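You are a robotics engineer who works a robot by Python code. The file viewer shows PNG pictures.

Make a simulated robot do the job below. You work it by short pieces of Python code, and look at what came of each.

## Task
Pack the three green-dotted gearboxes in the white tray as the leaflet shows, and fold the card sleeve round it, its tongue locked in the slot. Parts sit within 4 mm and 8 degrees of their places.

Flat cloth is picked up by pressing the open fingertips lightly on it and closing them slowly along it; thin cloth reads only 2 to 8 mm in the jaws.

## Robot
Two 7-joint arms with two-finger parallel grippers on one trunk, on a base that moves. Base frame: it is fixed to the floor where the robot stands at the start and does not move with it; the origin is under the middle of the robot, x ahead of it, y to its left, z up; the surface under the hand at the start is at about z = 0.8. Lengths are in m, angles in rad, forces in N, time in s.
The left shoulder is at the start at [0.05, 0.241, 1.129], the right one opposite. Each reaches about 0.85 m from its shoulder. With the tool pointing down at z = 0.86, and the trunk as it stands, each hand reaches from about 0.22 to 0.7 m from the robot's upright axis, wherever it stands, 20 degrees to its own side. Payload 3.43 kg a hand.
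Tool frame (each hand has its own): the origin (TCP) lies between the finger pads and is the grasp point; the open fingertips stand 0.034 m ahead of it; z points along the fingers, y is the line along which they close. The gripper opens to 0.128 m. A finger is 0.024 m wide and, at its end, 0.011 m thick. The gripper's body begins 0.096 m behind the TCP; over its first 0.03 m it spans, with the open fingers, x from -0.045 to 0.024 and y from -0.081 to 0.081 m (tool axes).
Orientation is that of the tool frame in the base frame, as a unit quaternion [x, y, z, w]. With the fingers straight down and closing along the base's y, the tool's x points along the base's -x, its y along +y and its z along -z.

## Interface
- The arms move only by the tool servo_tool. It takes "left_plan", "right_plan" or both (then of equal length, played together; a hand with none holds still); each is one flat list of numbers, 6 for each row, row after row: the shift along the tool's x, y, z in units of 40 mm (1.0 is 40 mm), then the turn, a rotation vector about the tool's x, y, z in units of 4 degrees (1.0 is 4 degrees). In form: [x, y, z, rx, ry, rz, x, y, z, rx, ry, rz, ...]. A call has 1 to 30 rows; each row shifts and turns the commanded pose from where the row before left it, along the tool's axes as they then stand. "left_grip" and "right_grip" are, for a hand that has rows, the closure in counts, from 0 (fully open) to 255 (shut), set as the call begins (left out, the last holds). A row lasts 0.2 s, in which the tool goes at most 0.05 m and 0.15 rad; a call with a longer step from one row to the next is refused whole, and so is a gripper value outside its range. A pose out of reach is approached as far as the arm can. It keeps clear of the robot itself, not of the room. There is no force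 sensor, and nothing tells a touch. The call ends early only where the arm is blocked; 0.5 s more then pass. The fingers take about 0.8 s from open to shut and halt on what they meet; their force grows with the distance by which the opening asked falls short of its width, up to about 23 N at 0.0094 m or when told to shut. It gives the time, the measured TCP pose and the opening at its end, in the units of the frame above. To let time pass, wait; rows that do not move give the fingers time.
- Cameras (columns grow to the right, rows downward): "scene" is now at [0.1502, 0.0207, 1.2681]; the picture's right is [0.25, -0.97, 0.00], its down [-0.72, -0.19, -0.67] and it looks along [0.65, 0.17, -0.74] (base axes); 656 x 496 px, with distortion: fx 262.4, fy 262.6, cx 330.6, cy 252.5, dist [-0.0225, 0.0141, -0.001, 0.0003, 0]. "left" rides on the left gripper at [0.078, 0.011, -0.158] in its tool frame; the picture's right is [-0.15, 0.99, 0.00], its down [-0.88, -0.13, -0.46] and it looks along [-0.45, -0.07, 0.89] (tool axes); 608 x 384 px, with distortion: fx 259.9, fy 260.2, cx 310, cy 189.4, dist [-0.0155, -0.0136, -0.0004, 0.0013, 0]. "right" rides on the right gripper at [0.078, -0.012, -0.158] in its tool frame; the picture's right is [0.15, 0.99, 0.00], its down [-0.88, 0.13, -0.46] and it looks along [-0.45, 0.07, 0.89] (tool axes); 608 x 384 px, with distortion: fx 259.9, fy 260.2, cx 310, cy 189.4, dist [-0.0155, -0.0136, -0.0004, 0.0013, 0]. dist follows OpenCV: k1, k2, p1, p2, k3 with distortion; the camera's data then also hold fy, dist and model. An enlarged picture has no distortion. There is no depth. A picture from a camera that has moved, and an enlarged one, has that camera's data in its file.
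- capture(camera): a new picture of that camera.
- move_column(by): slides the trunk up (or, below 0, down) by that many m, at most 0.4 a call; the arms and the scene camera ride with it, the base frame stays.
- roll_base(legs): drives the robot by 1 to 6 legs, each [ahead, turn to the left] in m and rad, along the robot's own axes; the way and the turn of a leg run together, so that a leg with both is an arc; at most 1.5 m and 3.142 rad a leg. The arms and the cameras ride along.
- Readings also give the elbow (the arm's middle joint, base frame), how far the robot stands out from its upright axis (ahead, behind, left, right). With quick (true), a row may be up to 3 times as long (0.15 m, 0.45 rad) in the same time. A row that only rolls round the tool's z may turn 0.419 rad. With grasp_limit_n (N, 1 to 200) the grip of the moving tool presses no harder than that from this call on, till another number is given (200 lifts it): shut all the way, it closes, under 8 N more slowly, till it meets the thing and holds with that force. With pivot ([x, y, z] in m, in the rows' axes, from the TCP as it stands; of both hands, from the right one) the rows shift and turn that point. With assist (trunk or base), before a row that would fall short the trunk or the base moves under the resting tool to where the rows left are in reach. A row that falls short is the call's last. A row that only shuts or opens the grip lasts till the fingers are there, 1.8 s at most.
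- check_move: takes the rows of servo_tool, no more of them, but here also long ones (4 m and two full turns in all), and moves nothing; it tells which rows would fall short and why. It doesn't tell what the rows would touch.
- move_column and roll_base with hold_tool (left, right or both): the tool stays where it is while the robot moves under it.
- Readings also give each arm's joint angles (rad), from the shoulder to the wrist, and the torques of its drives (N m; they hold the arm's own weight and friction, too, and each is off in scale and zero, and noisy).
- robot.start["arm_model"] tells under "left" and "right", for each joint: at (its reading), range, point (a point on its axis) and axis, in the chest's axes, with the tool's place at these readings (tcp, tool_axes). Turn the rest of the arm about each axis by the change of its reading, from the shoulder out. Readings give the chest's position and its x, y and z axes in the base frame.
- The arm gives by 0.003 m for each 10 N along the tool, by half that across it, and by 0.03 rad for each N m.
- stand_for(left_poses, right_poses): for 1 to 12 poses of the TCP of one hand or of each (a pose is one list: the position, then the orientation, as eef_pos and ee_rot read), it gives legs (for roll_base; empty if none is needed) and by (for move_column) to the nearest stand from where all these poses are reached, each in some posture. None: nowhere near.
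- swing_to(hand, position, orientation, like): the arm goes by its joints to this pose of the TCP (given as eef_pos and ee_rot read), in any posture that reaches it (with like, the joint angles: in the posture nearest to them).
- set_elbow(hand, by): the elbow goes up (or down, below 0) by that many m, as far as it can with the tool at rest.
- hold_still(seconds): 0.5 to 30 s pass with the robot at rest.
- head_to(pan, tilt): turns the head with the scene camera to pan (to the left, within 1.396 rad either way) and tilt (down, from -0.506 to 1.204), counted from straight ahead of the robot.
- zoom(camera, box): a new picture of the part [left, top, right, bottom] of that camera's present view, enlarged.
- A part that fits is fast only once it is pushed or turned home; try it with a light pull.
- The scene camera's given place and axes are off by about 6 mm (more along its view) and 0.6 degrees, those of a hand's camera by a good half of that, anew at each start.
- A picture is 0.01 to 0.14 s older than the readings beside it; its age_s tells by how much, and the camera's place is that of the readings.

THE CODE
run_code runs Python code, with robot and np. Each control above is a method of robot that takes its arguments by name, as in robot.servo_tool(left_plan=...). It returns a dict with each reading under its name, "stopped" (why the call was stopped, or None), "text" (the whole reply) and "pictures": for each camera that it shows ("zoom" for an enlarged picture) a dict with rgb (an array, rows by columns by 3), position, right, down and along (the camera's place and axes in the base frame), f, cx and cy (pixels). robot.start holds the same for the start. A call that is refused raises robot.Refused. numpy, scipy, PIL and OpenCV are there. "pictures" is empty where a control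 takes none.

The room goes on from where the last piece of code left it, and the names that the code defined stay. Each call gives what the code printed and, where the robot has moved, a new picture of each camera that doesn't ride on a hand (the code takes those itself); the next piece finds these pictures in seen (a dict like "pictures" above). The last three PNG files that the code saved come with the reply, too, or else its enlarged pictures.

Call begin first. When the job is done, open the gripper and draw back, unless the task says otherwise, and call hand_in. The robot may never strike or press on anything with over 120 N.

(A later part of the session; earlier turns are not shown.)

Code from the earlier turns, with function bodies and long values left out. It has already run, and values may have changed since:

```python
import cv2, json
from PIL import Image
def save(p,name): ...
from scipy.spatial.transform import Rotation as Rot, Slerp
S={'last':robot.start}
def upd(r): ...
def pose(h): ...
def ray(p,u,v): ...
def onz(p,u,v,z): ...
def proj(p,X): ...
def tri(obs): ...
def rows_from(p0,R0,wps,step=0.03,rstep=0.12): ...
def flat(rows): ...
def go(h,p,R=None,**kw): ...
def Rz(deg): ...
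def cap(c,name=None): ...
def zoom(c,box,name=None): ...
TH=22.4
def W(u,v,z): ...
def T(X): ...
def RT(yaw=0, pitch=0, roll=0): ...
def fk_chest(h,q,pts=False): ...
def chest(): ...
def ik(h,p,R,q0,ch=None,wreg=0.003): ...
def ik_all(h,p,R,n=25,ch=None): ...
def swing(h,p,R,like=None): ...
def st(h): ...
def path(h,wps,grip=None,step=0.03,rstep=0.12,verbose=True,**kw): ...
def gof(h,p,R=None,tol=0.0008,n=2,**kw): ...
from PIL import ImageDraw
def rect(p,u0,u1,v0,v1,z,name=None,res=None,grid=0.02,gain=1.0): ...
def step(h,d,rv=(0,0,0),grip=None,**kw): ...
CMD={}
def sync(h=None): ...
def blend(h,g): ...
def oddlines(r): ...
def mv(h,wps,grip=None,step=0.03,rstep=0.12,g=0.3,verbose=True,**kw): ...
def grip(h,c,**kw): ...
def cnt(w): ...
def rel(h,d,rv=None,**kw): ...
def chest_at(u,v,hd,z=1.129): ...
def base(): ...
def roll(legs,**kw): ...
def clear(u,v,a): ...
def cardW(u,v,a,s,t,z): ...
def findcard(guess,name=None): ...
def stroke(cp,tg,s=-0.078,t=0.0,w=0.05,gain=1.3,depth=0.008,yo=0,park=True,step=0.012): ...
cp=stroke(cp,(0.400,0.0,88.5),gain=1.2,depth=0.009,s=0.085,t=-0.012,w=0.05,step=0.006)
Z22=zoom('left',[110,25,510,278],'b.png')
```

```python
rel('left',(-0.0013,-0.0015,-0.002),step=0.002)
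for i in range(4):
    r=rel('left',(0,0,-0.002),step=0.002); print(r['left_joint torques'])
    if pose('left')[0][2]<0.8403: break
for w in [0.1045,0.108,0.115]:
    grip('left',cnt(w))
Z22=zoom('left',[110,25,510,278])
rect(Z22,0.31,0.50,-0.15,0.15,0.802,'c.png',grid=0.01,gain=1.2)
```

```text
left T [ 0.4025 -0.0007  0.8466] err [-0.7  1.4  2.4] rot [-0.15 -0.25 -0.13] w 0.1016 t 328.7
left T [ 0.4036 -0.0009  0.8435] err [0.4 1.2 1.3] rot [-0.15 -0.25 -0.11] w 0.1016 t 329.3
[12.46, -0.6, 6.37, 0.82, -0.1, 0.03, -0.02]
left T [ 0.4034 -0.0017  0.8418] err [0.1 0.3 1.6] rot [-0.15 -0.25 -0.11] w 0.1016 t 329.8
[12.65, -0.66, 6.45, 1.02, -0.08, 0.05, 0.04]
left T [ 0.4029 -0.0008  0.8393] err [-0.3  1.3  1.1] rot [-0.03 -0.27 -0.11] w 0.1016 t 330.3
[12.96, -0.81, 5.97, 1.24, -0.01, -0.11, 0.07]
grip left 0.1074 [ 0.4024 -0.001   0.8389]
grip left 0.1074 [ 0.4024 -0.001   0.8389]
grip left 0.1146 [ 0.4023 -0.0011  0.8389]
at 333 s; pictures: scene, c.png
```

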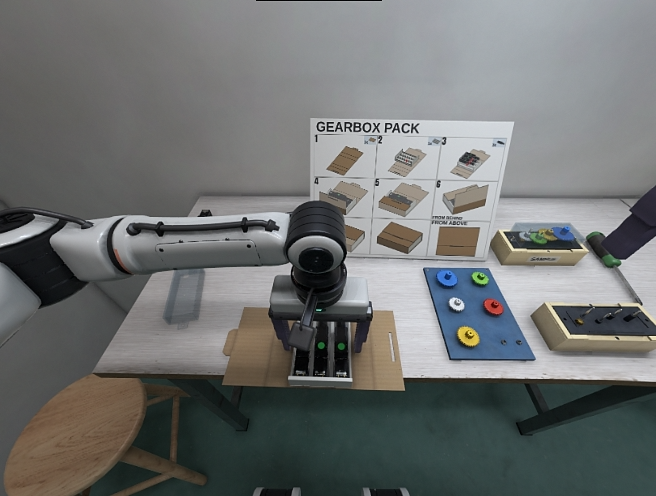

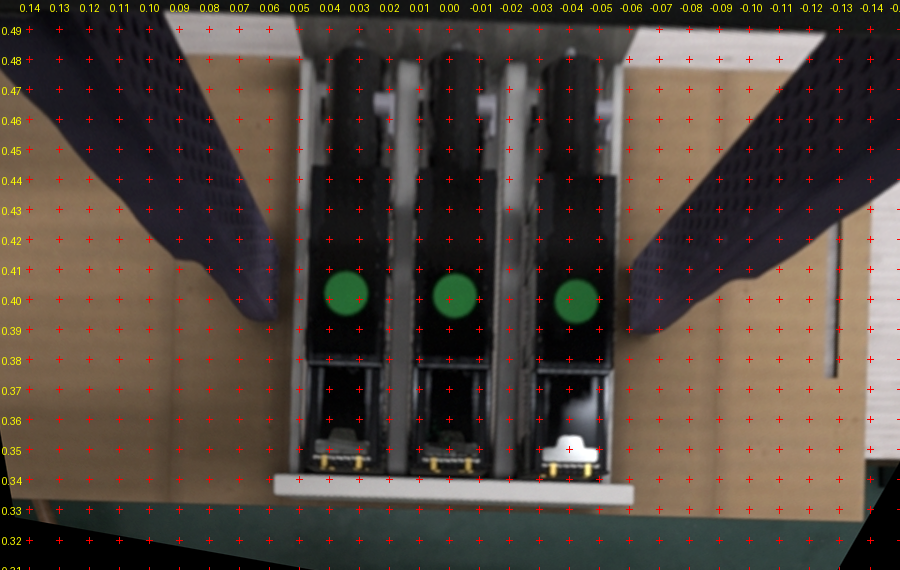

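```python
mv('left',(W(0.403,-0.001,0.88),RT(-1.4)),step=0.008,grip=cnt(0.12))
mv('left',(W(0.415,0.0,0.92),RT(-1.4)),grip=0)
Z23=zoom('left',[120,10,500,250])
rect(Z23,0.30,0.52,-0.16,0.20,0.802,'c.png',grid=0.01,gain=1.2)
def RM(x,z):
    x=np.array(x,float);z=np.array(z,float);x/=np.linalg.norm(x);z/=np.linalg.norm(z)
    return Rz(TH)*Rot.from_matrix(np.array([x,np.cross(z,x),z]).T)
def RU(deg,yaw=0):
    return Rot.from_rotvec(Rz(TH+yaw).apply([np.radians(deg),0,0]))
def about(p,R,piv,deg,yaw=0):
    Q=RU(deg,yaw); return piv+Q.apply(p-piv),Q*R
p0,R0=W(0.311,-0.118,0.801),RM([0,-1,0],[1,0,0])
seq=[about(p0,R0,W(0,-0.0555,0.801),-a) for a in (0,45,90)]
seq+=[about(*seq[-1],W(0,-0.0555,0.836),-a) for a in (30,65)]
for ru,cz in [(-0.15,1.129),(-0.15,1.03),(-0.2,1.05)]:
    ch=chest_at(ru,0,0,cz); print('stand',ru,cz)
    for o in ik_all('right',*seq[0],12,ch=ch)[:4]:
        q=o[1]; out=[]
        for p,R in seq:
            q,e,m=ik('right',p,R,q,ch); out.append((round(float(e),3),round(float(m),2)))
        print('  ',o[1],o[2],out,q.round(2))
    for nm,R in [('tilt35',RU(35)*RT(90)),('tilt35b',RU(35)*RT(-90)),('tilt35p15',RU(35)*Rot.from_rotvec(Rz(TH).apply([0,-0.26,0]))*RT(90))]:
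        tip=W(0.404,-0.035,0.84); p=tip-R.apply([0,0,0.034])
        print('  ',nm,[(float(o[0]),o[1]) for o in ik_all('right',p,R,8,ch=ch)[:2]])
```

```text
left T [0.4022 0.0005 0.881 ] err [-0.8  1.5  1. ] rot [ 0.    0.   -0.02] w 0.1197 t 334.3
left T [ 0.4147 -0.0015  0.9198] err [-0.3 -1.5 -0.2] rot [ 0.    0.   -0.02] w 0.128 t 335.3
stand -0.15 1.129
   [ 0.19  0.56 -1.21  1.88 -1.26 -1.19  0.15] [ 0.11 -0.39 -0.27] [(0.0, 0.63), (0.0, 0.51), (0.0, 0.53), (0.0, 0.5), (0.0, 0.36)] [ 0.6   0.35 -1.61  1.88 -0.99 -1.58 -2.65]
   [ 0.35  0.59 -1.4   1.88 -1.17 -1.32  0.2 ] [ 0.14 -0.4  -0.25] [(0.0, 0.63), (0.0, 0.51), (0.0, 0.42), (0.0, 0.34), (0.0, 0.27)] [ 0.8   0.32 -1.83  1.88 -0.83 -1.74 -2.52]
   [ 0.31  0.58 -1.36  1.88 -1.19 -1.3   0.19] [ 0.14 -0.4  -0.26] [(0.0, 0.63), (0.0, 0.51), (0.0, 0.45), (0.0, 0.38), (0.0, 0.3)] [ 0.76  0.33 -1.79  1.88 -0.87 -1.71 -2.55]
   [ 0.93  0.5  -2.1   1.88 -0.81 -1.76  0.49] [ 0.27 -0.37 -0.18] [(0.0, 0.24), (0.0, 0.09), (0.0, 0.02), (0.0, 0.02), (0.0, 0.02)] [ 1.17  0.14 -2.23  1.88 -0.44 -1.99 -2.18]
   tilt35 [(0.82, array([ 1.31,  0.52, -1.35,  1.29,  1.8 , -1.19, -0.92])), (0.02, array([ 1.95,  0.28, -2.55,  1.29, -0.06,  0.75,  1.61]))]
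   tilt35b [(0.94, array([ 1.45,  0.53, -1.59,  1.29, -1.16,  1.07, -0.96])), (0.72, array([ 1.2 ,  0.49, -1.17,  1.29, -1.47,  1.28, -0.9 ]))]
   tilt35p15 [(0.43, array([ 1.39,  0.68, -1.56,  1.64, -1.58,  0.83,  2.57])), (0.33, array([ 0.63,  0.13, -0.3 ,  1.64, -2.36,  1.68,  2.2 ]))]
stand -0.15 1.03
   [-0.32  0.09 -0.52  2.2  -1.16 -0.57 -0.58] [-0.03 -0.26 -0.3 ] [(0.0, 0.32), (0.0, 0.23), (0.0, 0.28), (0.0, 0.32), (0.0, 0.02)] [ 0.58  0.33 -1.4   2.14 -0.92 -1.58 -2.98]
   [-0.41 -0.09 -0.41  2.2   2.06  0.39  2.37] [-0.06 -0.21 -0.29] [(0.0, 0.31), (0.0, 0.23), (0.0, 0.28), (0.0, 0.32), (0.0, 0.38)] [ 0.1   0.14 -0.99  2.14  2.    1.13 -0.11]
   [-0.46 -0.22 -0.34  2.2  -0.92 -0.27 -1.01] [-0.07 -0.17 -0.28] [(0.0, 0.18), (0.0, 0.23), (0.0, 0.28), (0.0, 0.2), (0.0, 0.02)] [ 0.58  0.33 -1.4   2.14 -0.92 -1.58 -2.98]
   [ 1.18  0.54 -2.12  2.2  -0.65 -1.87  0.36] [ 0.3  -0.39 -0.12] [(0.0, 0.13), (0.0, 0.02), (0.0, 0.02), (0.0, 0.02), (0.0, 0.02)] [ 1.2   0.27 -1.95  2.14 -0.49 -1.99 -2.51]
   tilt35 [(0.78, array([ 1.6 ,  0.54, -1.51,  1.31,  2.03, -1.23, -0.86]))]
   tilt35b [(0.6, array([ 1.77,  0.53, -1.81,  1.31,  2.26, -1.09,  2.19])), (0.16, array([ 1.06,  0.2 , -0.45,  1.31, -1.96,  1.85, -0.84]))]
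   tilt35p15 [(0.44, array([ 1.07,  0.49, -0.78,  1.67, -1.86,  1.46,  2.57])), (0.35, array([ 0.94,  0.33, -0.53,  1.67, -2.04,  1.66,  2.49]))]
stand -0.2 1.05
   [-0.17  0.09 -0.49  2.02  2.02  0.56  2.62] [ 0.02 -0.26 -0.31] [(0.0, 0.38), (0.0, 0.4), (0.0, 0.44), (0.0, 0.48), (0.0, 0.54)] [ 0.38  0.26 -1.11  1.98  2.16  1.25  0.1 ]
   [ 1.04  0.59 -1.92  2.02 -0.69 -1.63  0.33] [ 0.28 -0.4  -0.14] [(0.0, 0.38), (0.0, 0.23), (0.0, 0.11), (0.0, 0.08), (0.0, 0.09)] [ 1.69 -0.04 -2.42  1.98  0.12 -1.92 -1.81]
   [ 0.78  0.64 -1.62  2.02  2.31  1.47 -2.98] [ 0.23 -0.41 -0.19] [(0.0, 0.02), (0.03, 0.02), (0.175, 0.02), (0.274, 0.02), (0.0, 0.02)] [ 1.82 -0.21 -2.55  1.98  0.33 -1.87 -1.59]
   [-0.33 -0.38 -0.18  2.02 -0.34 -0.16 -1.65] [-0.02 -0.12 -0.28] [(0.0, 0.02), (0.0, 0.09), (0.0, 0.16), (0.0, 0.12), (0.0, 0.02)] [ 0.47  0.29 -1.2   1.98 -0.94 -1.33 -2.98]
   tilt35 [(0.68, array([ 1.74,  0.37, -1.89,  0.98, -0.74,  1.15,  1.99])), (0.49, array([ 1.32,  0.31, -0.97,  0.98, -1.56,  1.52,  2.16]))]
   tilt35b [(0.66, array([ 1.64,  0.39, -1.68,  0.98,  2.21, -1.22,  2.05])), (0.25, array([ 1.16,  0.14, -0.48,  0.98,  1.14, -1.76,  2.11]))]
   tilt35p15 [(0.96, array([ 1.6 ,  0.58, -1.6 ,  1.42,  1.82, -0.93, -0.72])), (0.58, array([ 1.15,  0.45, -0.88,  1.42, -1.81,  1.36,  2.42]))]
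at 335 s; pictures: scene, c.png
```

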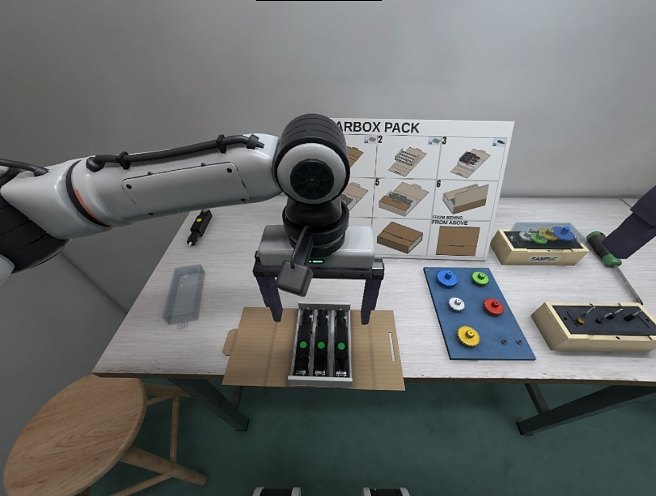

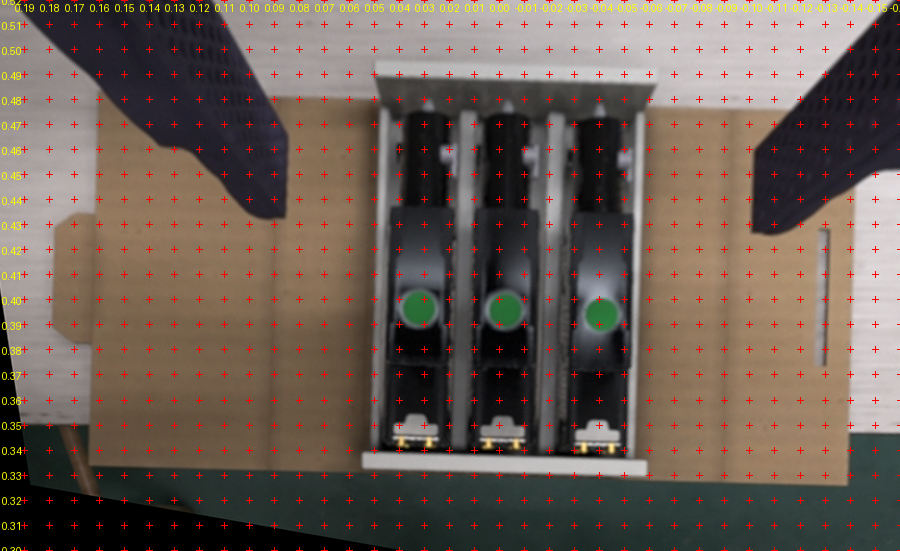

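```python
mv('left',(W(0.47,0.25,1.0),RT(0)))
roll([[-0.15-base()[0],0]])
upd(robot.head_to(pan=0.0,tilt=0.8))
CY=-1.4; C0=np.array([0.4057,-0.0018])
def CW(a,b,z):
    # card frame: a along creases (into table), b to the left (towards tongue), origin at base centre
    return W(C0[0],C0[1],0)+Rz(TH+CY).apply([a,b,z])
def CT(X): return Rz(-TH-CY).apply(np.array(X)-W(C0[0],C0[1],0))
def RC(x,z): return Rz(CY)*RM(x,z)
def RA(deg): return RU(deg,CY)
Rp=RC([0,-1,0],[1,0,0])
swing('right',CW(-0.18,-0.18,0.93),Rp,like=[0.45,0.6,-1.3,2.1,-1.1,-1.3,0.2]); sync('right')
mv('right',(CW(-0.15,-0.12,0.802),Rp),grip=cnt(0.03),g=0.5); st('right')
cap('right','a.png');
```

```text
left T [0.4705 0.2525 1.0004] err [0.5 2.5 0.4] rot [-0.38 -0.16 -0.03] w 0.128 t 337.7
base [-0.15  -0.023  0.461] []
Traceback (most recent call last):
  File "code65", line 13, in <module>
    swing('right',CW(-0.18,-0.18,0.93),Rp,like=[0.45,0.6,-1.3,2.1,-1.1,-1.3,0.2]); sync('right')
    ~~~~~^^^^^^^^^^^^^^^^^^^^^^^^^^^^^^^^^^^^^^^^^^^^^^^^^^^^^^^^^^^^^^^^^^^^^^^^
  File "code15", line 5, in swing
    r=upd(robot.swing_to(**a)); pp,RR=pose(h)
          ~~~~~~~~~~~~~~^^^^^
Refused: it found no way there; nothing moved
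at 341 s; pictures: scene
```

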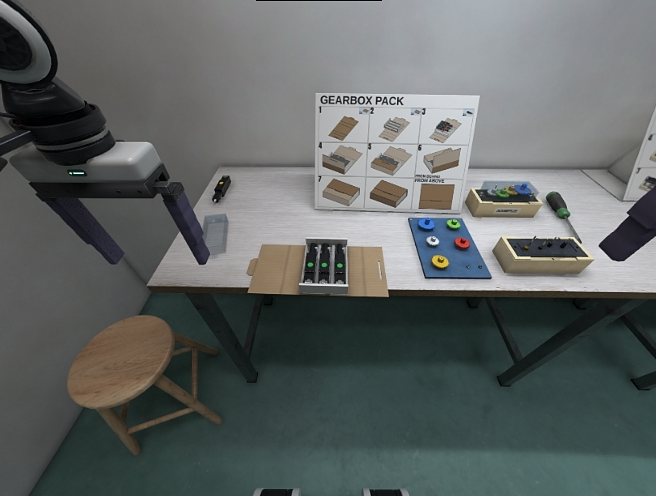

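```python
def track(h,wps,q0=None,n=6,ch=None):
    q=np.array(q0 if q0 is not None else S['last'][h+'_joint angles']); out=[]
    if q0 is None: p0,R0=CMD[h]
    else: p0,R0=wps[0]
    for p1,R1 in wps:
        em,mm=0,9
        for k in np.linspace(0,1,n+1)[1:]:
            q,e,m=ik(h,p0+k*(p1-p0),R0*Rot.from_rotvec(k*(R0.inv()*R1).as_rotvec()),q,ch); em=max(em,e); mm=min(mm,m)
        print('  e %.3f m %.2f'%(em,mm),q.round(2),'elbow',fk_chest(h,q,True)[2][3].round(2)); p0,R0=p1,R1
    return q
def chk(h,wps):
    rows=rows_from(*CMD[h],wps,step=0.06,rstep=0.3)
    r=robot.check_move(**{h+'_plan':flat(rows[:30])}); print(len(rows),r['text'][:700])
for tgt in [CW(-0.04,-0.25,0.96),CW(0.0,-0.3,0.98),CW(0.0,-0.35,1.0)]:
    print([(float(o[0]),o[1]) for o in ik_all('right',tgt,Rp,10)[:3]])
    try:
        swing('right',tgt,Rp,like=[0.7,0.8,-1.3,1.9,-1.1,-1.1,0.2]); sync('right'); break
    except robot.Refused as e: print(e)
st('right')
```

```text
[(0.2, array([-0.21, -0.01, -0.05,  2.32, -0.15, -0.54, -1.46])), (0.2, array([ 1.2 ,  1.05, -1.89,  2.32, -0.64, -1.43,  0.32])), (0.2, array([ 0.88,  1.07, -1.52,  2.32, -0.68, -1.33,  0.19]))]
right swung T [ 0.3589 -0.2499  0.9605] err [-0.923   0.4938  0.5   ] [ 0.11 -0.27 -0.09] [0.794, 1.073, -1.438, 2.318, -0.693, -1.306, 0.161]
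right T [ 0.3589 -0.2499  0.9605] w 0.1277 q [0.794, 1.073, -1.438, 2.318, -0.693, -1.306, 0.161] tq [7.85, 5.55, 4.8, 2.04, -1.19, -0.4, -0.07]
at 345 s; pictures: scene
```

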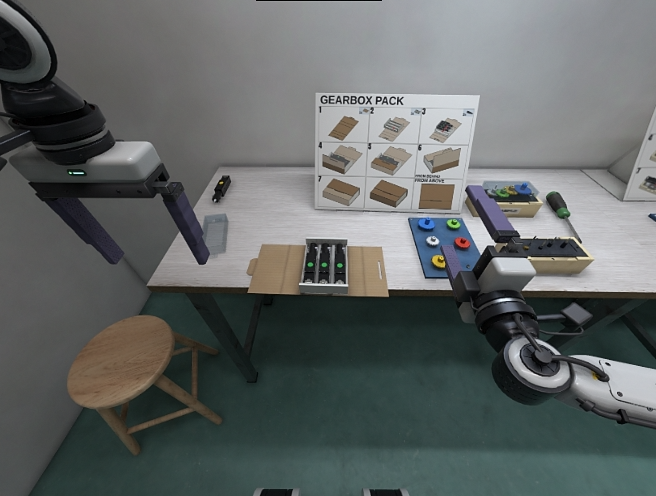

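```python
wps=[(CW(-0.09,-0.2,0.90),Rp),(CW(-0.125,-0.15,0.86),Rp),(CW(-0.125,-0.118,0.802),Rp)]
track('right',wps); chk('right',wps)
mv('right',wps,grip=cnt(0.024),g=0.5); st('right')
mv('right',wps[-1],g=0.4)
Rr=cap('right','a.png')
Zr=zoom('right',[220,100,420,226],'b.png')
Z14=zoom('scene',[290,235,430,341],'c.png')
```

```text
e 0.000 m 0.20 [ 0.64  0.87 -1.56  2.26 -0.93 -1.49  0.14] elbow [ 0.18 -0.47 -0.17]
  e 0.000 m 0.27 [ 0.54  0.68 -1.63  2.14 -1.06 -1.6   0.12] elbow [ 0.18 -0.42 -0.22]
  e 0.000 m 0.41 [ 0.49  0.53 -1.66  1.9  -1.11 -1.59  0.22] elbow [ 0.18 -0.38 -0.25]
6 every row is in reach
right T [ 0.2765 -0.1171  0.8005] err [-1.3 -0.4 -1.5] rot [-0.07 -0.04 -0.2 ] w 0.0246 t 347.6
right T [ 0.2765 -0.1171  0.8005] w 0.0246 q [0.503, 0.531, -1.686, 1.894, -1.108, -1.602, 0.23] tq [6.04, 1.71, 3.83, 3.9, -1.1, -0.34, -0.07]
right T [ 0.2764 -0.1159  0.8026] err [-1.5  0.8  0.6] rot [-0.02  0.18  0.02] w 0.0246 t 348.1
at 348 s; pictures: scene, a.png, b.png, c.png
```

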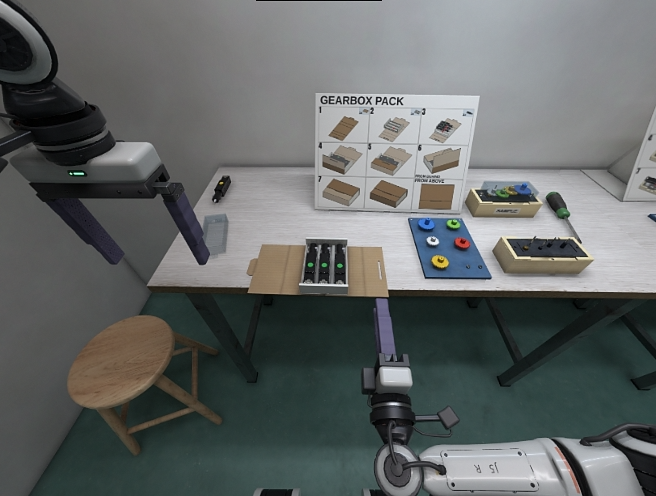

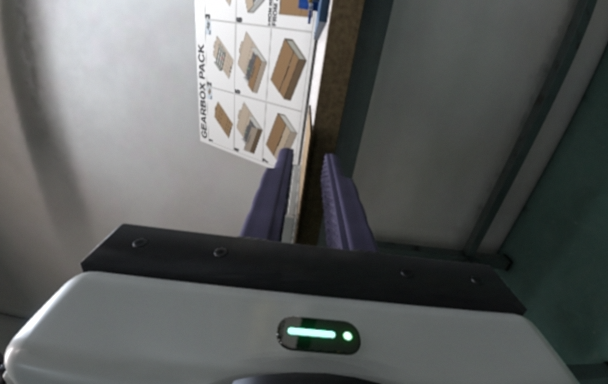

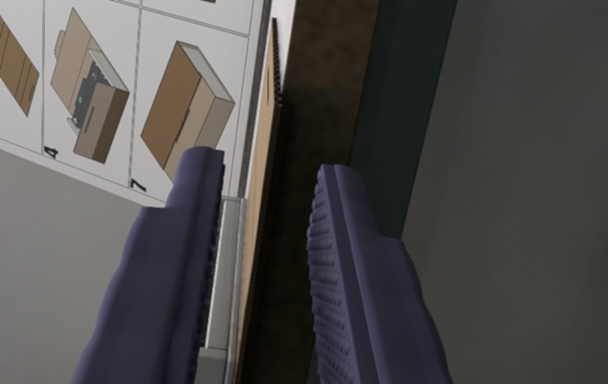

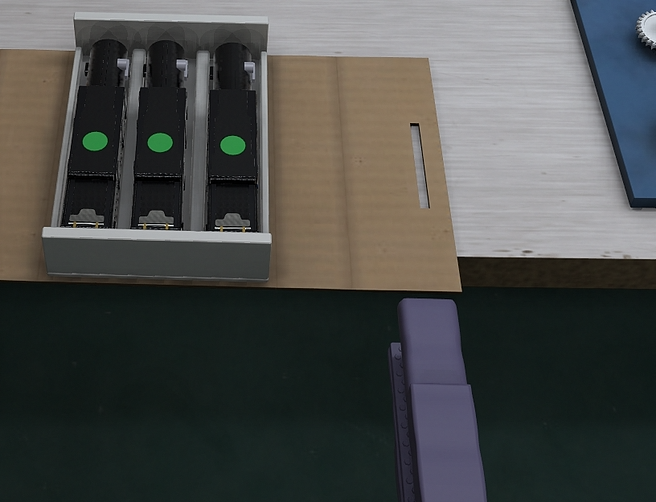

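```python
pA=CW(-0.095,-0.118,0.8012)
mv('right',(pA,Rp),step=0.008,g=0.2)
grip('right',cnt(0.005))
piv1=CW(0,-0.0545,0.8012)
def arc(p,R,piv,a0,a1,n=None):
    n=n or int(max(1,np.ceil(abs(a1-a0)/5)))
    return [about(p,R,piv,a,CY) for a in np.linspace(a0,a1,n+1)[1:]]
mv('right',arc(pA,Rp,piv1,0,-45),g=0); st('right')
Zr=zoom('right',[170,60,470,250],'b.png')
Z14=zoom('scene',[280,215,410,313],'c.png')
```

```text
right T [ 0.3079 -0.1193  0.8017] err [ 0.  -1.9  0.5] rot [-0.09  0.14  0.09] w 0.0246 t 349.2
grip right 0.0051 [ 0.3077 -0.1194  0.8017]
right T [ 0.3082 -0.0996  0.8467] err [-0.1 -0.7  0.6] rot [-0.09  0.16 -0.05] w 0.0069 t 352.3
right T [ 0.3082 -0.0996  0.8467] w 0.0069 q [0.698, 0.49, -1.737, 1.967, -0.93, -1.663, -0.62] tq [8.2, 1.76, 4.37, 3.24, -1.37, -0.37, -0.14]
at 352 s; pictures: scene, b.png, c.png
```

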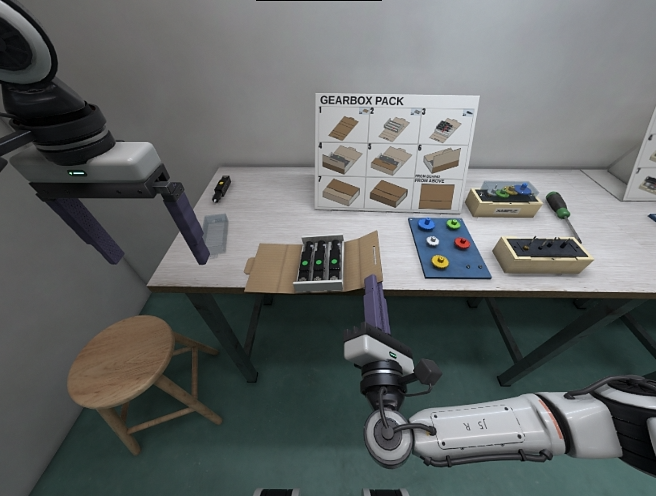

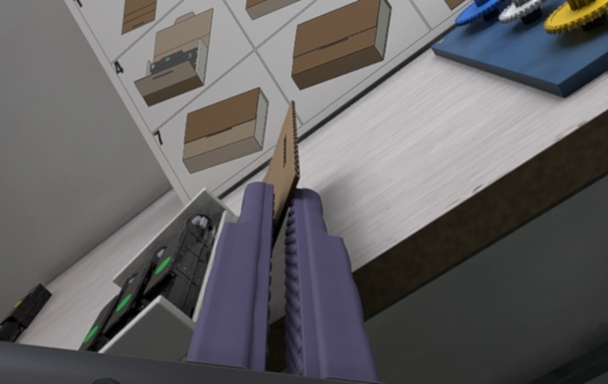

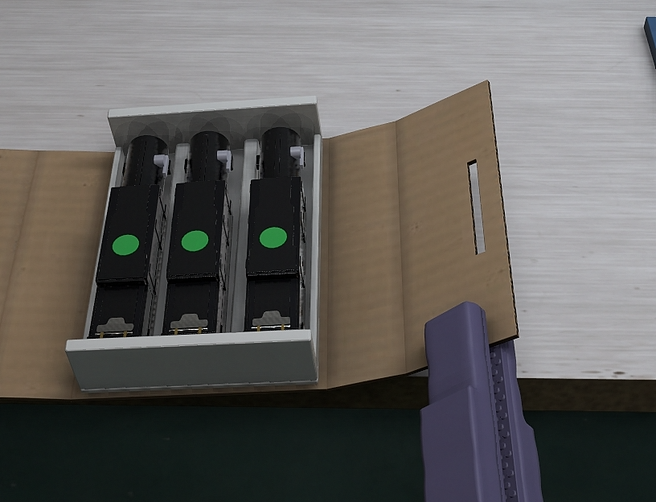

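```python
grip('right',cnt(0.025))
Zr=zoom('right',[170,60,470,250],'a.png')
grip('right',cnt(0.06)); grip('right',cnt(0.10))
Zr=zoom('right',[170,60,470,250],'b.png')
Z14=zoom('scene',[235,205,410,337],'c.png')
```

```text
grip right 0.0256 [ 0.3082 -0.0994  0.8466]
grip right 0.0609 [ 0.3081 -0.0995  0.847 ]
grip right 0.1 [ 0.3081 -0.0993  0.8469]
at 354 s; pictures: scene, a.png, b.png, c.png
```

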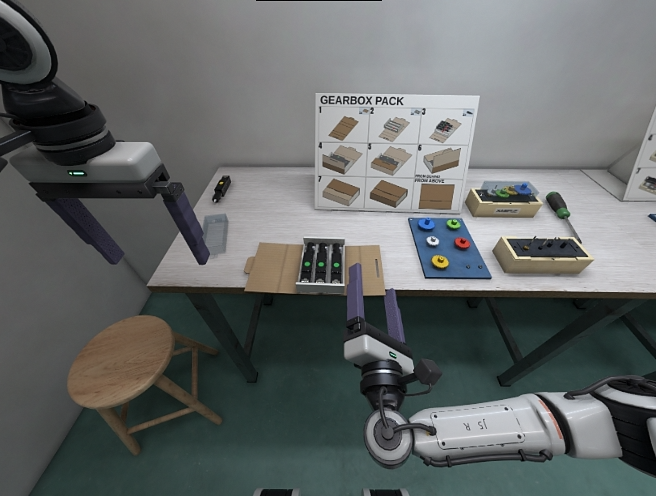

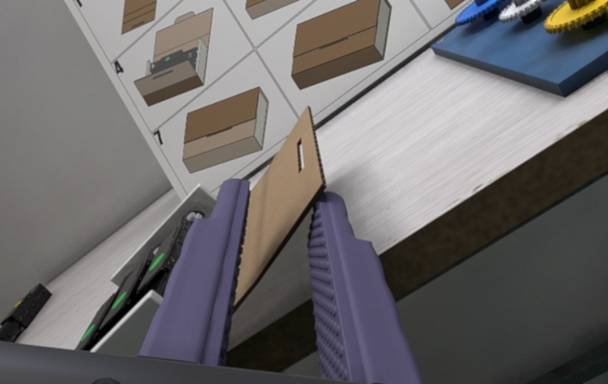

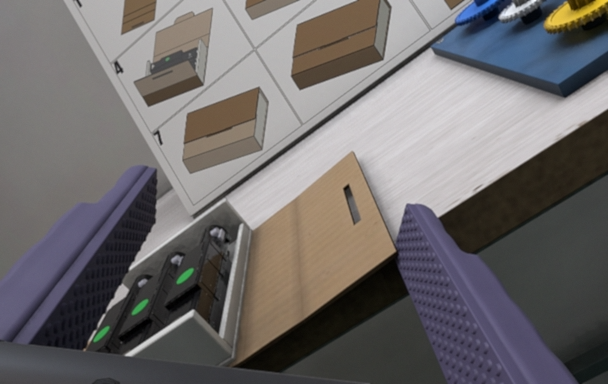

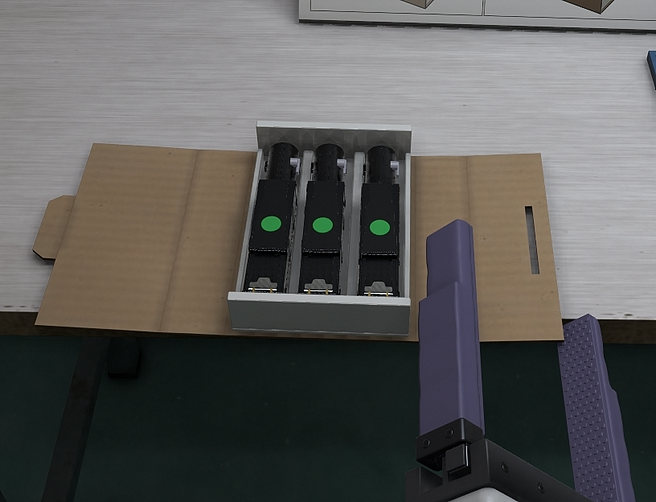

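```python
mv('right',(CW(-0.125,-0.13,0.84),about(pA,Rp,piv1,-45,CY)[1]),g=0.3)
mv('right',(CW(-0.125,-0.118,0.802),Rp),grip=cnt(0.024),g=0.3)
def RL(tilt,yaw=90): return RA(-tilt)*RT(yaw+CY)
def tcp_for(c,R,side):
    # TCP for which the centre of the fingertip's rounded corner (side=+1: camera side) is at c
    return np.array(c)-R.apply([side*0.008,0,0.030])
Rl=RL(30)
wps=[(CW(-0.04,0.16,0.97),RL(15,45)),(tcp_for(CW(0,0.04,0.875),Rl,-1),Rl)]
track('left',wps); chk('left',wps)
mv('left',wps,grip=cnt(0.10),g=0.5); st('left')
Z24=zoom('left',[90,0,530,278],'b.png')
rect(Z24,0.30,0.52,-0.16,0.16,0.802,'c.png',grid=0.01,gain=1.2)
```

```text
right T [ 0.2762 -0.1308  0.8384] err [-1.4 -2.1 -1.6] rot [-0.06  0.17  0.14] w 0.1 t 355.4
right T [ 0.2795 -0.1162  0.8015] err [ 1.7  0.5 -0.5] rot [-0.09 -0.16 -0.09] w 0.0236 t 357.1
  e 0.000 m 0.19 [ 1.56  0.7  -1.34  1.47  1.73 -1.61  1.55] elbow [0.3  0.43 0.  ]
  e 0.000 m 0.43 [ 1.4   0.49 -1.35  1.26  1.78 -1.32  2.25] elbow [ 0.33  0.37 -0.04]
6 every row is in reach
left T [0.4063 0.0469 0.9043] err [-0.5  0.6 -0.7] rot [-0.2   0.36  0.01] w 0.0996 t 360.4
left T [0.4063 0.0469 0.9043] w 0.0996 q [1.395, 0.482, -1.34, 1.244, 1.787, -1.326, 2.241] tq [15.7, 1.25, 6.41, 1.26, 0.44, 0.37, 0.07]
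at 360 s; pictures: scene, b.png, c.png
```

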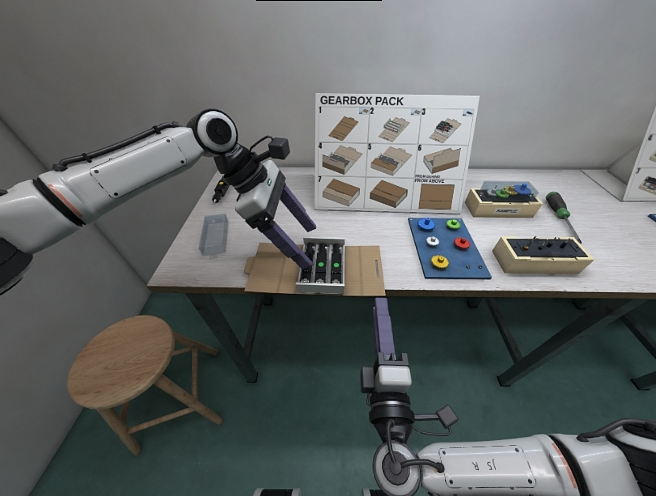

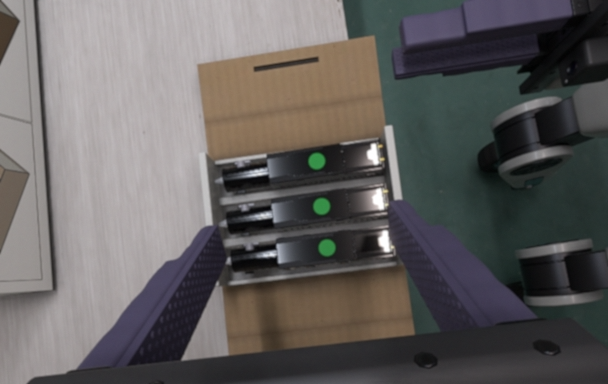

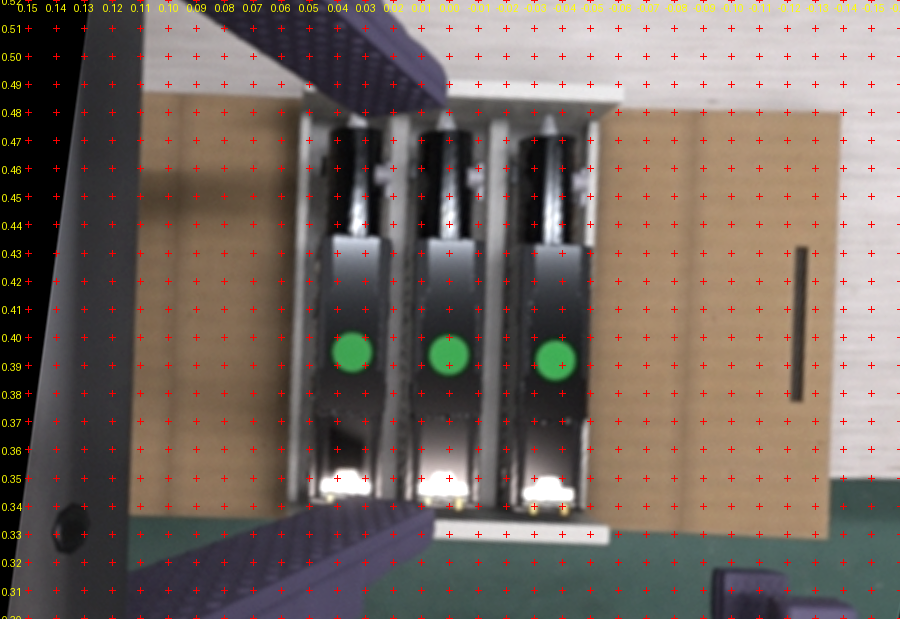

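```python
CY=-1.85; C0=np.array([0.4085,0.0042])
Rp=RC([0,-1,0],[1,0,0]); Rl=RL(30)
def hold_left(b=0.031,z=0.831,depth=0.007,w=0.025,a=0.0,R=None,side=-1):
    R=R or Rl
    mv('left',(tcp_for(CW(a,b,z+0.004+0.012),R,side),R),grip=cnt(w),step=0.012,g=0.3)
    print(S['last']['left_joint torques'])
    mv('left',(tcp_for(CW(a,b,z+0.004-depth),R,side),R),step=0.004,g=0)
    print(S['last']['left_joint torques'])
hold_left()
pA=CW(-0.096,-0.118,0.8012); piv1=CW(0,-0.0545,0.8012)
mv('right',(CW(-0.12,-0.118,0.803),Rp),g=0.3)
mv('right',(pA,Rp),step=0.008,g=0.2)
grip('right',cnt(0.003))
mv('right',arc(pA,Rp,piv1,0,-45),g=0); st('right')
Zr=zoom('right',[170,60,470,250],'b.png')
Z14=zoom('scene',[280,215,410,313],'c.png')
cap('left','a.png');
```

```text
left T [0.4089 0.0442 0.8782] err [-0.9  1.   1.2] rot [ 0.2   0.05 -0.08] w 0.0675 t 361.4
[15.87, 0.29, 5.76, 0.64, 0.31, 0.17, 0.06]
left T [0.4106 0.0435 0.8665] err [0.8 0.3 8.5] rot [-0.37 -0.19 -0.15] w 0.0251 t 362.8
[8.46, -0.95, 1.76, -0.23, -0.79, 0.53, -0.06]
right T [ 0.2845 -0.1104  0.8027] err [-0.3 -0.6 -0.3] rot [-0.25 -0.06  0.43] w 0.0236 t 364.1
right T [ 0.3083 -0.1102  0.8023] err [-0.5  0.5  1.1] rot [ 0.11 -0.02  0.07] w 0.0236 t 365.2
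grip right 0.003 [ 0.3084 -0.1107  0.8023]
right T [ 0.3101 -0.0923  0.8465] err [ 0.8 -0.3  0.4] rot [ 0.07  0.23 -0.26] w 0.0039 t 368.2
right T [ 0.3101 -0.0923  0.8465] w 0.0039 q [0.716, 0.454, -1.742, 1.946, -0.904, -1.688, -0.625] tq [10.07, -0.47, 5.06, 3.27, -1.89, 0.01, 0.07]
at 368 s; pictures: scene, b.png, c.png, a.png
```

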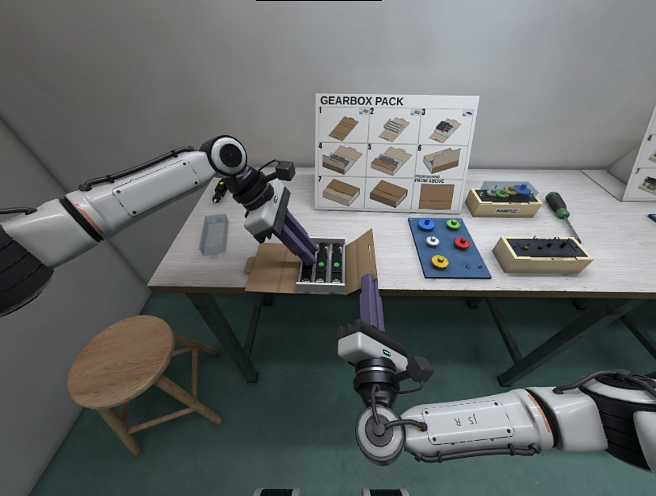

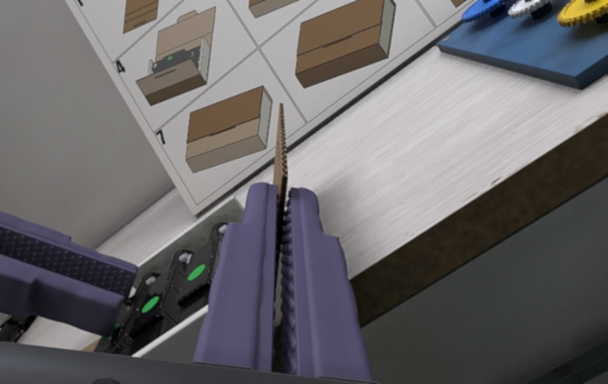

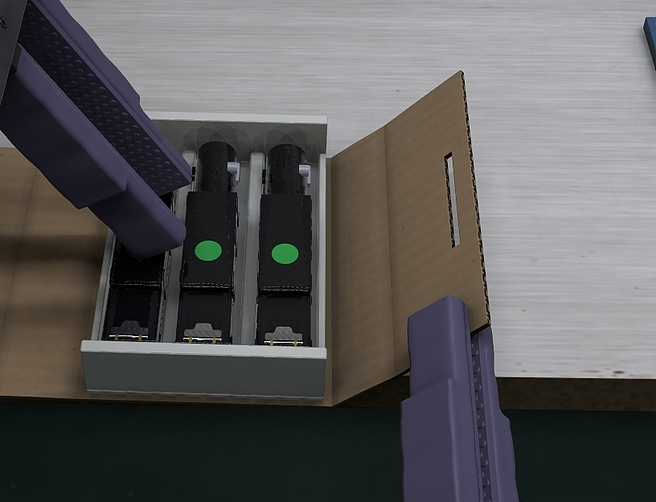

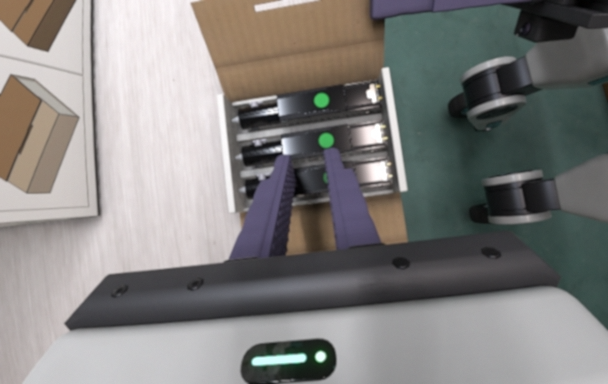

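```python
mv('right',arc(pA,Rp,piv1,-45,-92),g=0); st('right'); st('left')
Zr=zoom('right',[150,40,490,255],'b.png')
Z14=zoom('scene',[270,215,400,313],'c.png')
```

```text
right T [ 0.312  -0.0454  0.8657] err [ 1.2 -0.5  1. ] rot [ 0.18  0.32 -0.27] w 0.0035 t 370.7
right T [ 0.312  -0.0454  0.8657] w 0.0035 q [0.775, 0.304, -1.756, 1.892, -0.834, -1.756, -1.492] tq [8.65, -0.61, 4.09, 2.28, -0.81, 0.44, 0.06]
left T [0.4109 0.0431 0.8665] w 0.0251 q [1.326, 0.454, -1.347, 1.199, 1.749, -1.271, 2.187] tq [9.18, -0.84, 1.83, 0.33, -0.67, 0.27, -0.04]
at 371 s; pictures: scene, b.png, c.png
```

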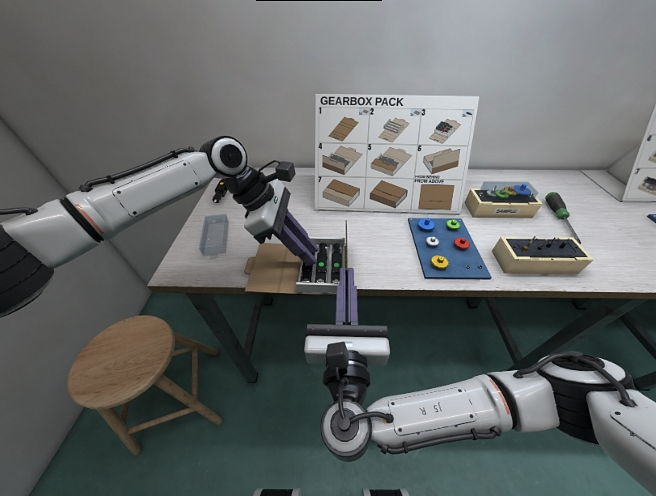

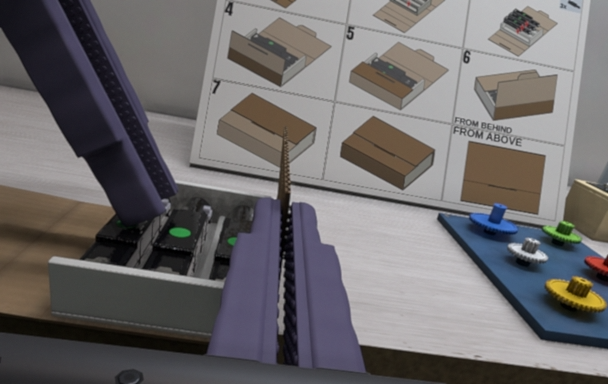

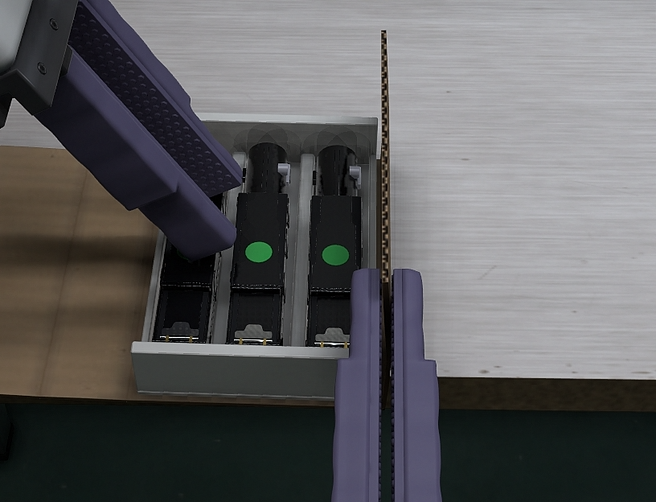

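```python
grip('right',cnt(0.04))
Zr=zoom('right',[150,40,490,255],'a.png')
grip('right',cnt(0.075))
Zr=zoom('right',[150,40,490,255],'b.png')
grip('right',cnt(0.11))
Zr=zoom('right',[150,40,490,255],'c.png')
```

```text
grip right 0.0397 [ 0.3134 -0.0449  0.8654]
grip right 0.0749 [ 0.3125 -0.0458  0.8651]
grip right 0.11 [ 0.3126 -0.0458  0.8647]
at 374 s; pictures: scene, a.png, b.png, c.png
```

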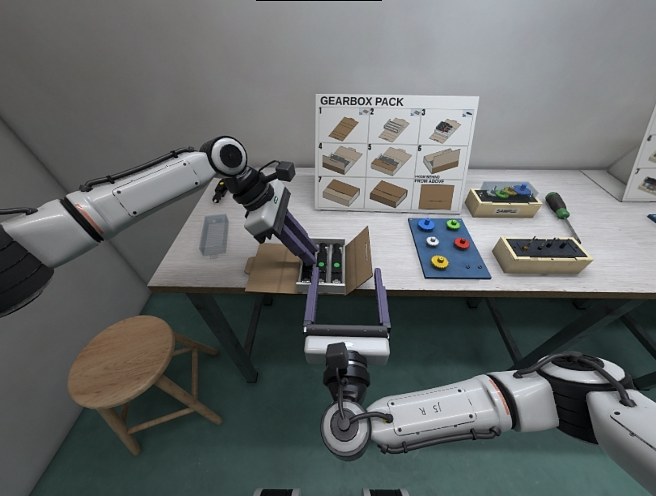

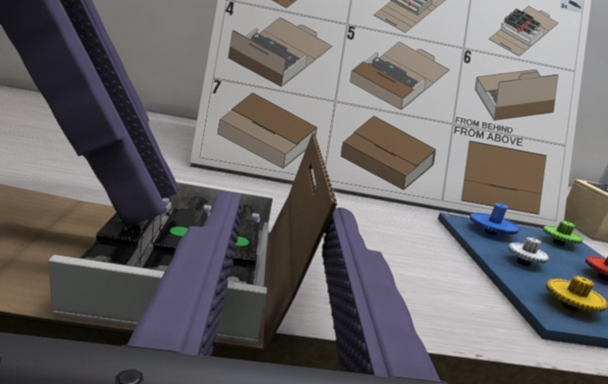

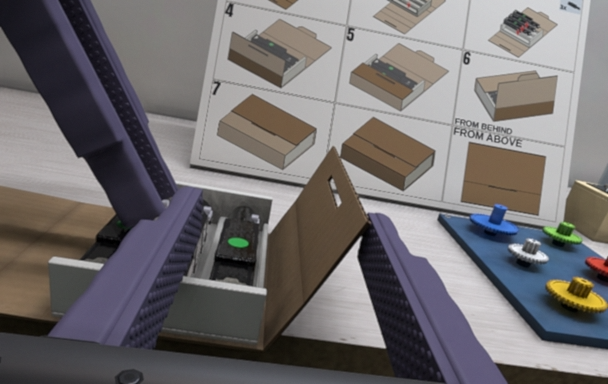

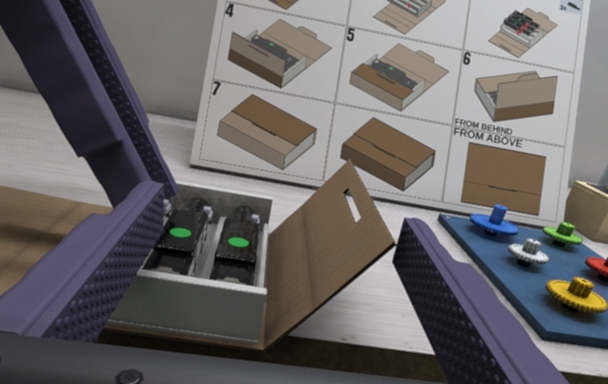

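```python
def ona(p,u,v,a):
    o,d=ray(p,u,v); o=CT(o); d=Rz(-TH-CY).apply(d); return o+d*(a-o[0])/d[0]
for uv in [(394,243),(265,348),(50,257),(266,289)]: print(ona(Zr,*uv,-0.075))
grip('right',0)
rel('right',(0,-0.015,-0.012),step=0.005)
def rectA(p,a,b0,b1,z0,z1,name=None,res=None,grid=0.01,gain=1.3):
    res=res or max(b1-b0,z1-z0)/900
    bs=np.arange(b1,b0,-res); zs=np.arange(z1,z0,-res); B,Zz=np.meshgrid(bs,zs)
    X=W(C0[0],C0[1],0)+Rz(TH+CY).apply(np.stack([np.full(B.size,a),B.ravel(),Zz.ravel()],1))
    C=(X-np.array(p['position']))@np.array([p['right'],p['down'],p['along']],float).T
    x=C[:,0]/C[:,2]; y=C[:,1]/C[:,2]
    if p.get('dist') is not None:
        k1,k2,p1,p2,k3=p['dist']; r2=x*x+y*y; f=1+k1*r2+k2*r2*r2
        x,y=x*f+2*p1*x*y+p2*(r2+2*x*x),y*f+p1*(r2+2*y*y)+2*p2*x*y
    mx=(x*p['f']+p['cx']).reshape(B.shape).astype(np.float32); my=(y*p.get('fy',p['f'])+p['cy']).reshape(B.shape).astype(np.float32)
    img=np.clip(cv2.remap(np.asarray(p['rgb']),mx,my,cv2.INTER_CUBIC).astype(float)*gain,0,255).astype(np.uint8)
    im=Image.fromarray(img); d=ImageDraw.Draw(im)
    for z in np.arange(np.ceil(z0/grid)*grid,z1,grid):
        y_=(z1-z)/res; d.text((2,y_-5),'%.2f'%z,fill=(255,255,0))
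        for b in np.arange(np.ceil(b0/grid)*grid,b1,grid):
            x_=(b1-b)/res; d.line([x_-2,y_,x_+2,y_],fill=(255,0,0)); d.line([x_,y_-2,x_,y_+2],fill=(255,0,0))
    for b in np.arange(np.ceil(b0/grid)*grid,b1,grid): d.text(((b1-b)/res-8,2),'%d'%round(b*1000),fill=(255,255,0))
    if name: im.save(name)
Zr=zoom('right',[130,40,490,267],'b.png')
rectA(Zr,-0.075,-0.15,0.07,0.78,0.92,'a.png')
```

```text
[-0.075  -0.0987  0.8711]
[-0.075  -0.0535  0.8072]
[-0.075   0.0451  0.8385]
[-0.075  -0.0489  0.8394]
grip right 0.128 [ 0.3127 -0.0456  0.8647]
right T [ 0.3122 -0.0619  0.853 ] err [ 1.3 -2.   0.3] rot [0.08 0.27 0.14] w 0.128 t 375.5
at 376 s; pictures: scene, b.png, a.png
```

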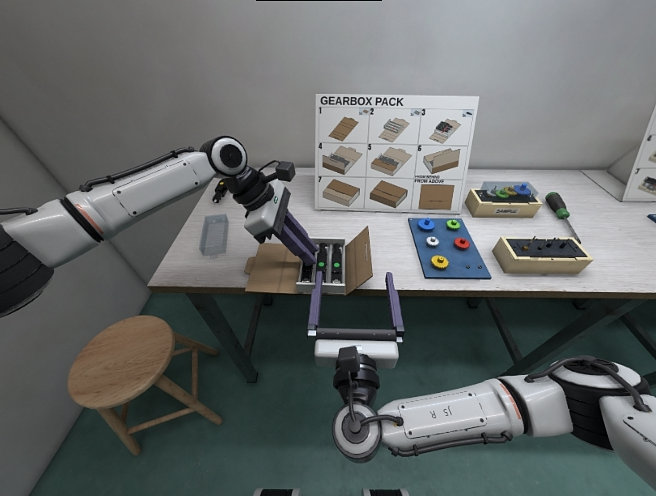

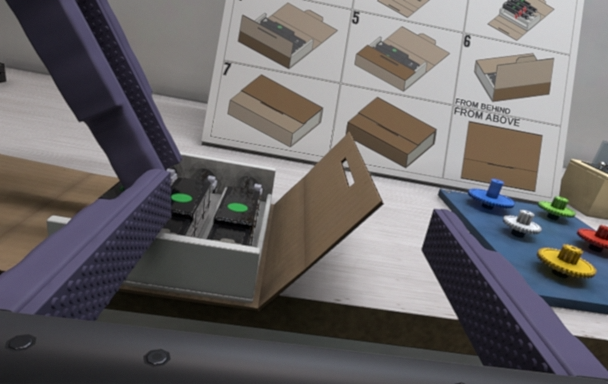

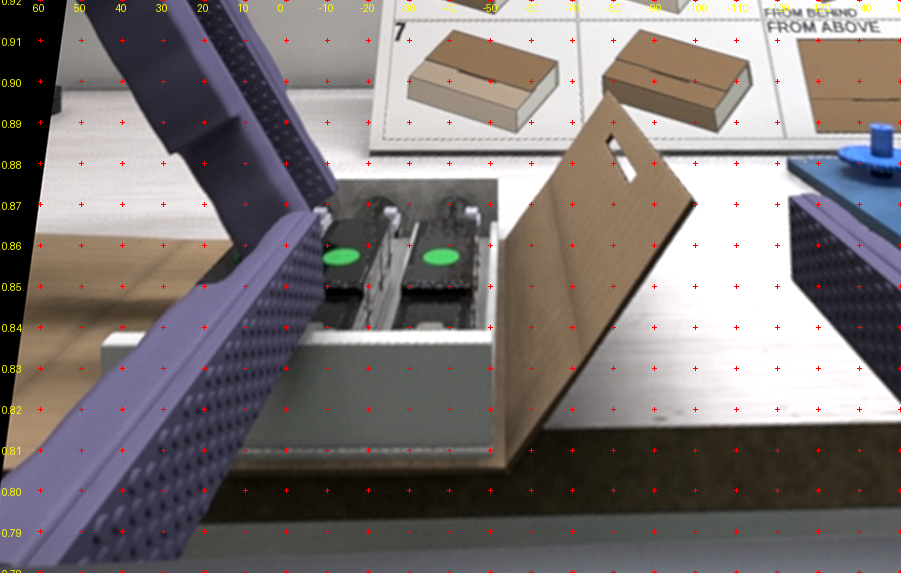

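```python
def fork_slot(al,th,x=0.038,a=-0.088):
    al_,be=np.radians(al),np.radians(al+th)
    b=-0.0545-0.0351*np.cos(al_)-x*np.cos(be); z=0.8012+0.0351*np.sin(al_)+x*np.sin(be)
    return CW(a,b,z),RA(-(al+th))*Rp
rel('right',(-0.03,0,0.008),step=0.01)
mv('right',fork_slot(55,0,a=-0.125),grip=cnt(0.024),g=0.4)
mv('right',fork_slot(55,0),step=0.008,g=0.2)
Zr=zoom('right',[150,40,490,255],'a.png')
grip('right',255,grasp_limit_n=200)
def lin(f,x0,x1,n,**kw): return [f(*(np.array(x0)+k*(np.array(x1)-np.array(x0))),**kw) for k in np.linspace(0,1,n+1)[1:]]
mv('right',lin(fork_slot,(55,0),(28,60),10),g=0); st('right')
Zr=zoom('right',[150,40,490,255],'b.png')
Z14=zoom('scene',[270,215,400,313],'c.png')
```

```text
right T [ 0.2823 -0.0623  0.8621] err [ 1.4 -2.3  1.4] rot [0.19 0.41 0.06] w 0.128 t 376.7
right T [ 0.2818 -0.09    0.8613] err [ 1.3 -1.8  0.2] rot [0.16 0.05 0.32] w 0.0238 t 378.3
right T [ 0.3195 -0.0896  0.8634] err [ 2.  -0.3  2.3] rot [ 0.19 -0.07 -0.15] w 0.0238 t 379.8
grip right 0.0019 [ 0.3176 -0.0901  0.8623]
right T [ 0.3184 -0.0806  0.8582] err [ 0.7 -0.9  2.5] rot [ 0.39 -0.37  0.14] w 0.0019 t 383.1
right T [ 0.3184 -0.0806  0.8582] w 0.0019 q [0.689, 0.428, -1.677, 1.934, -0.922, -1.644, -1.415] tq [6.3, 2.51, 2.51, 2.06, 0.43, -0.36, -0.27]
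at 383 s; pictures: scene, a.png, b.png, c.png
```

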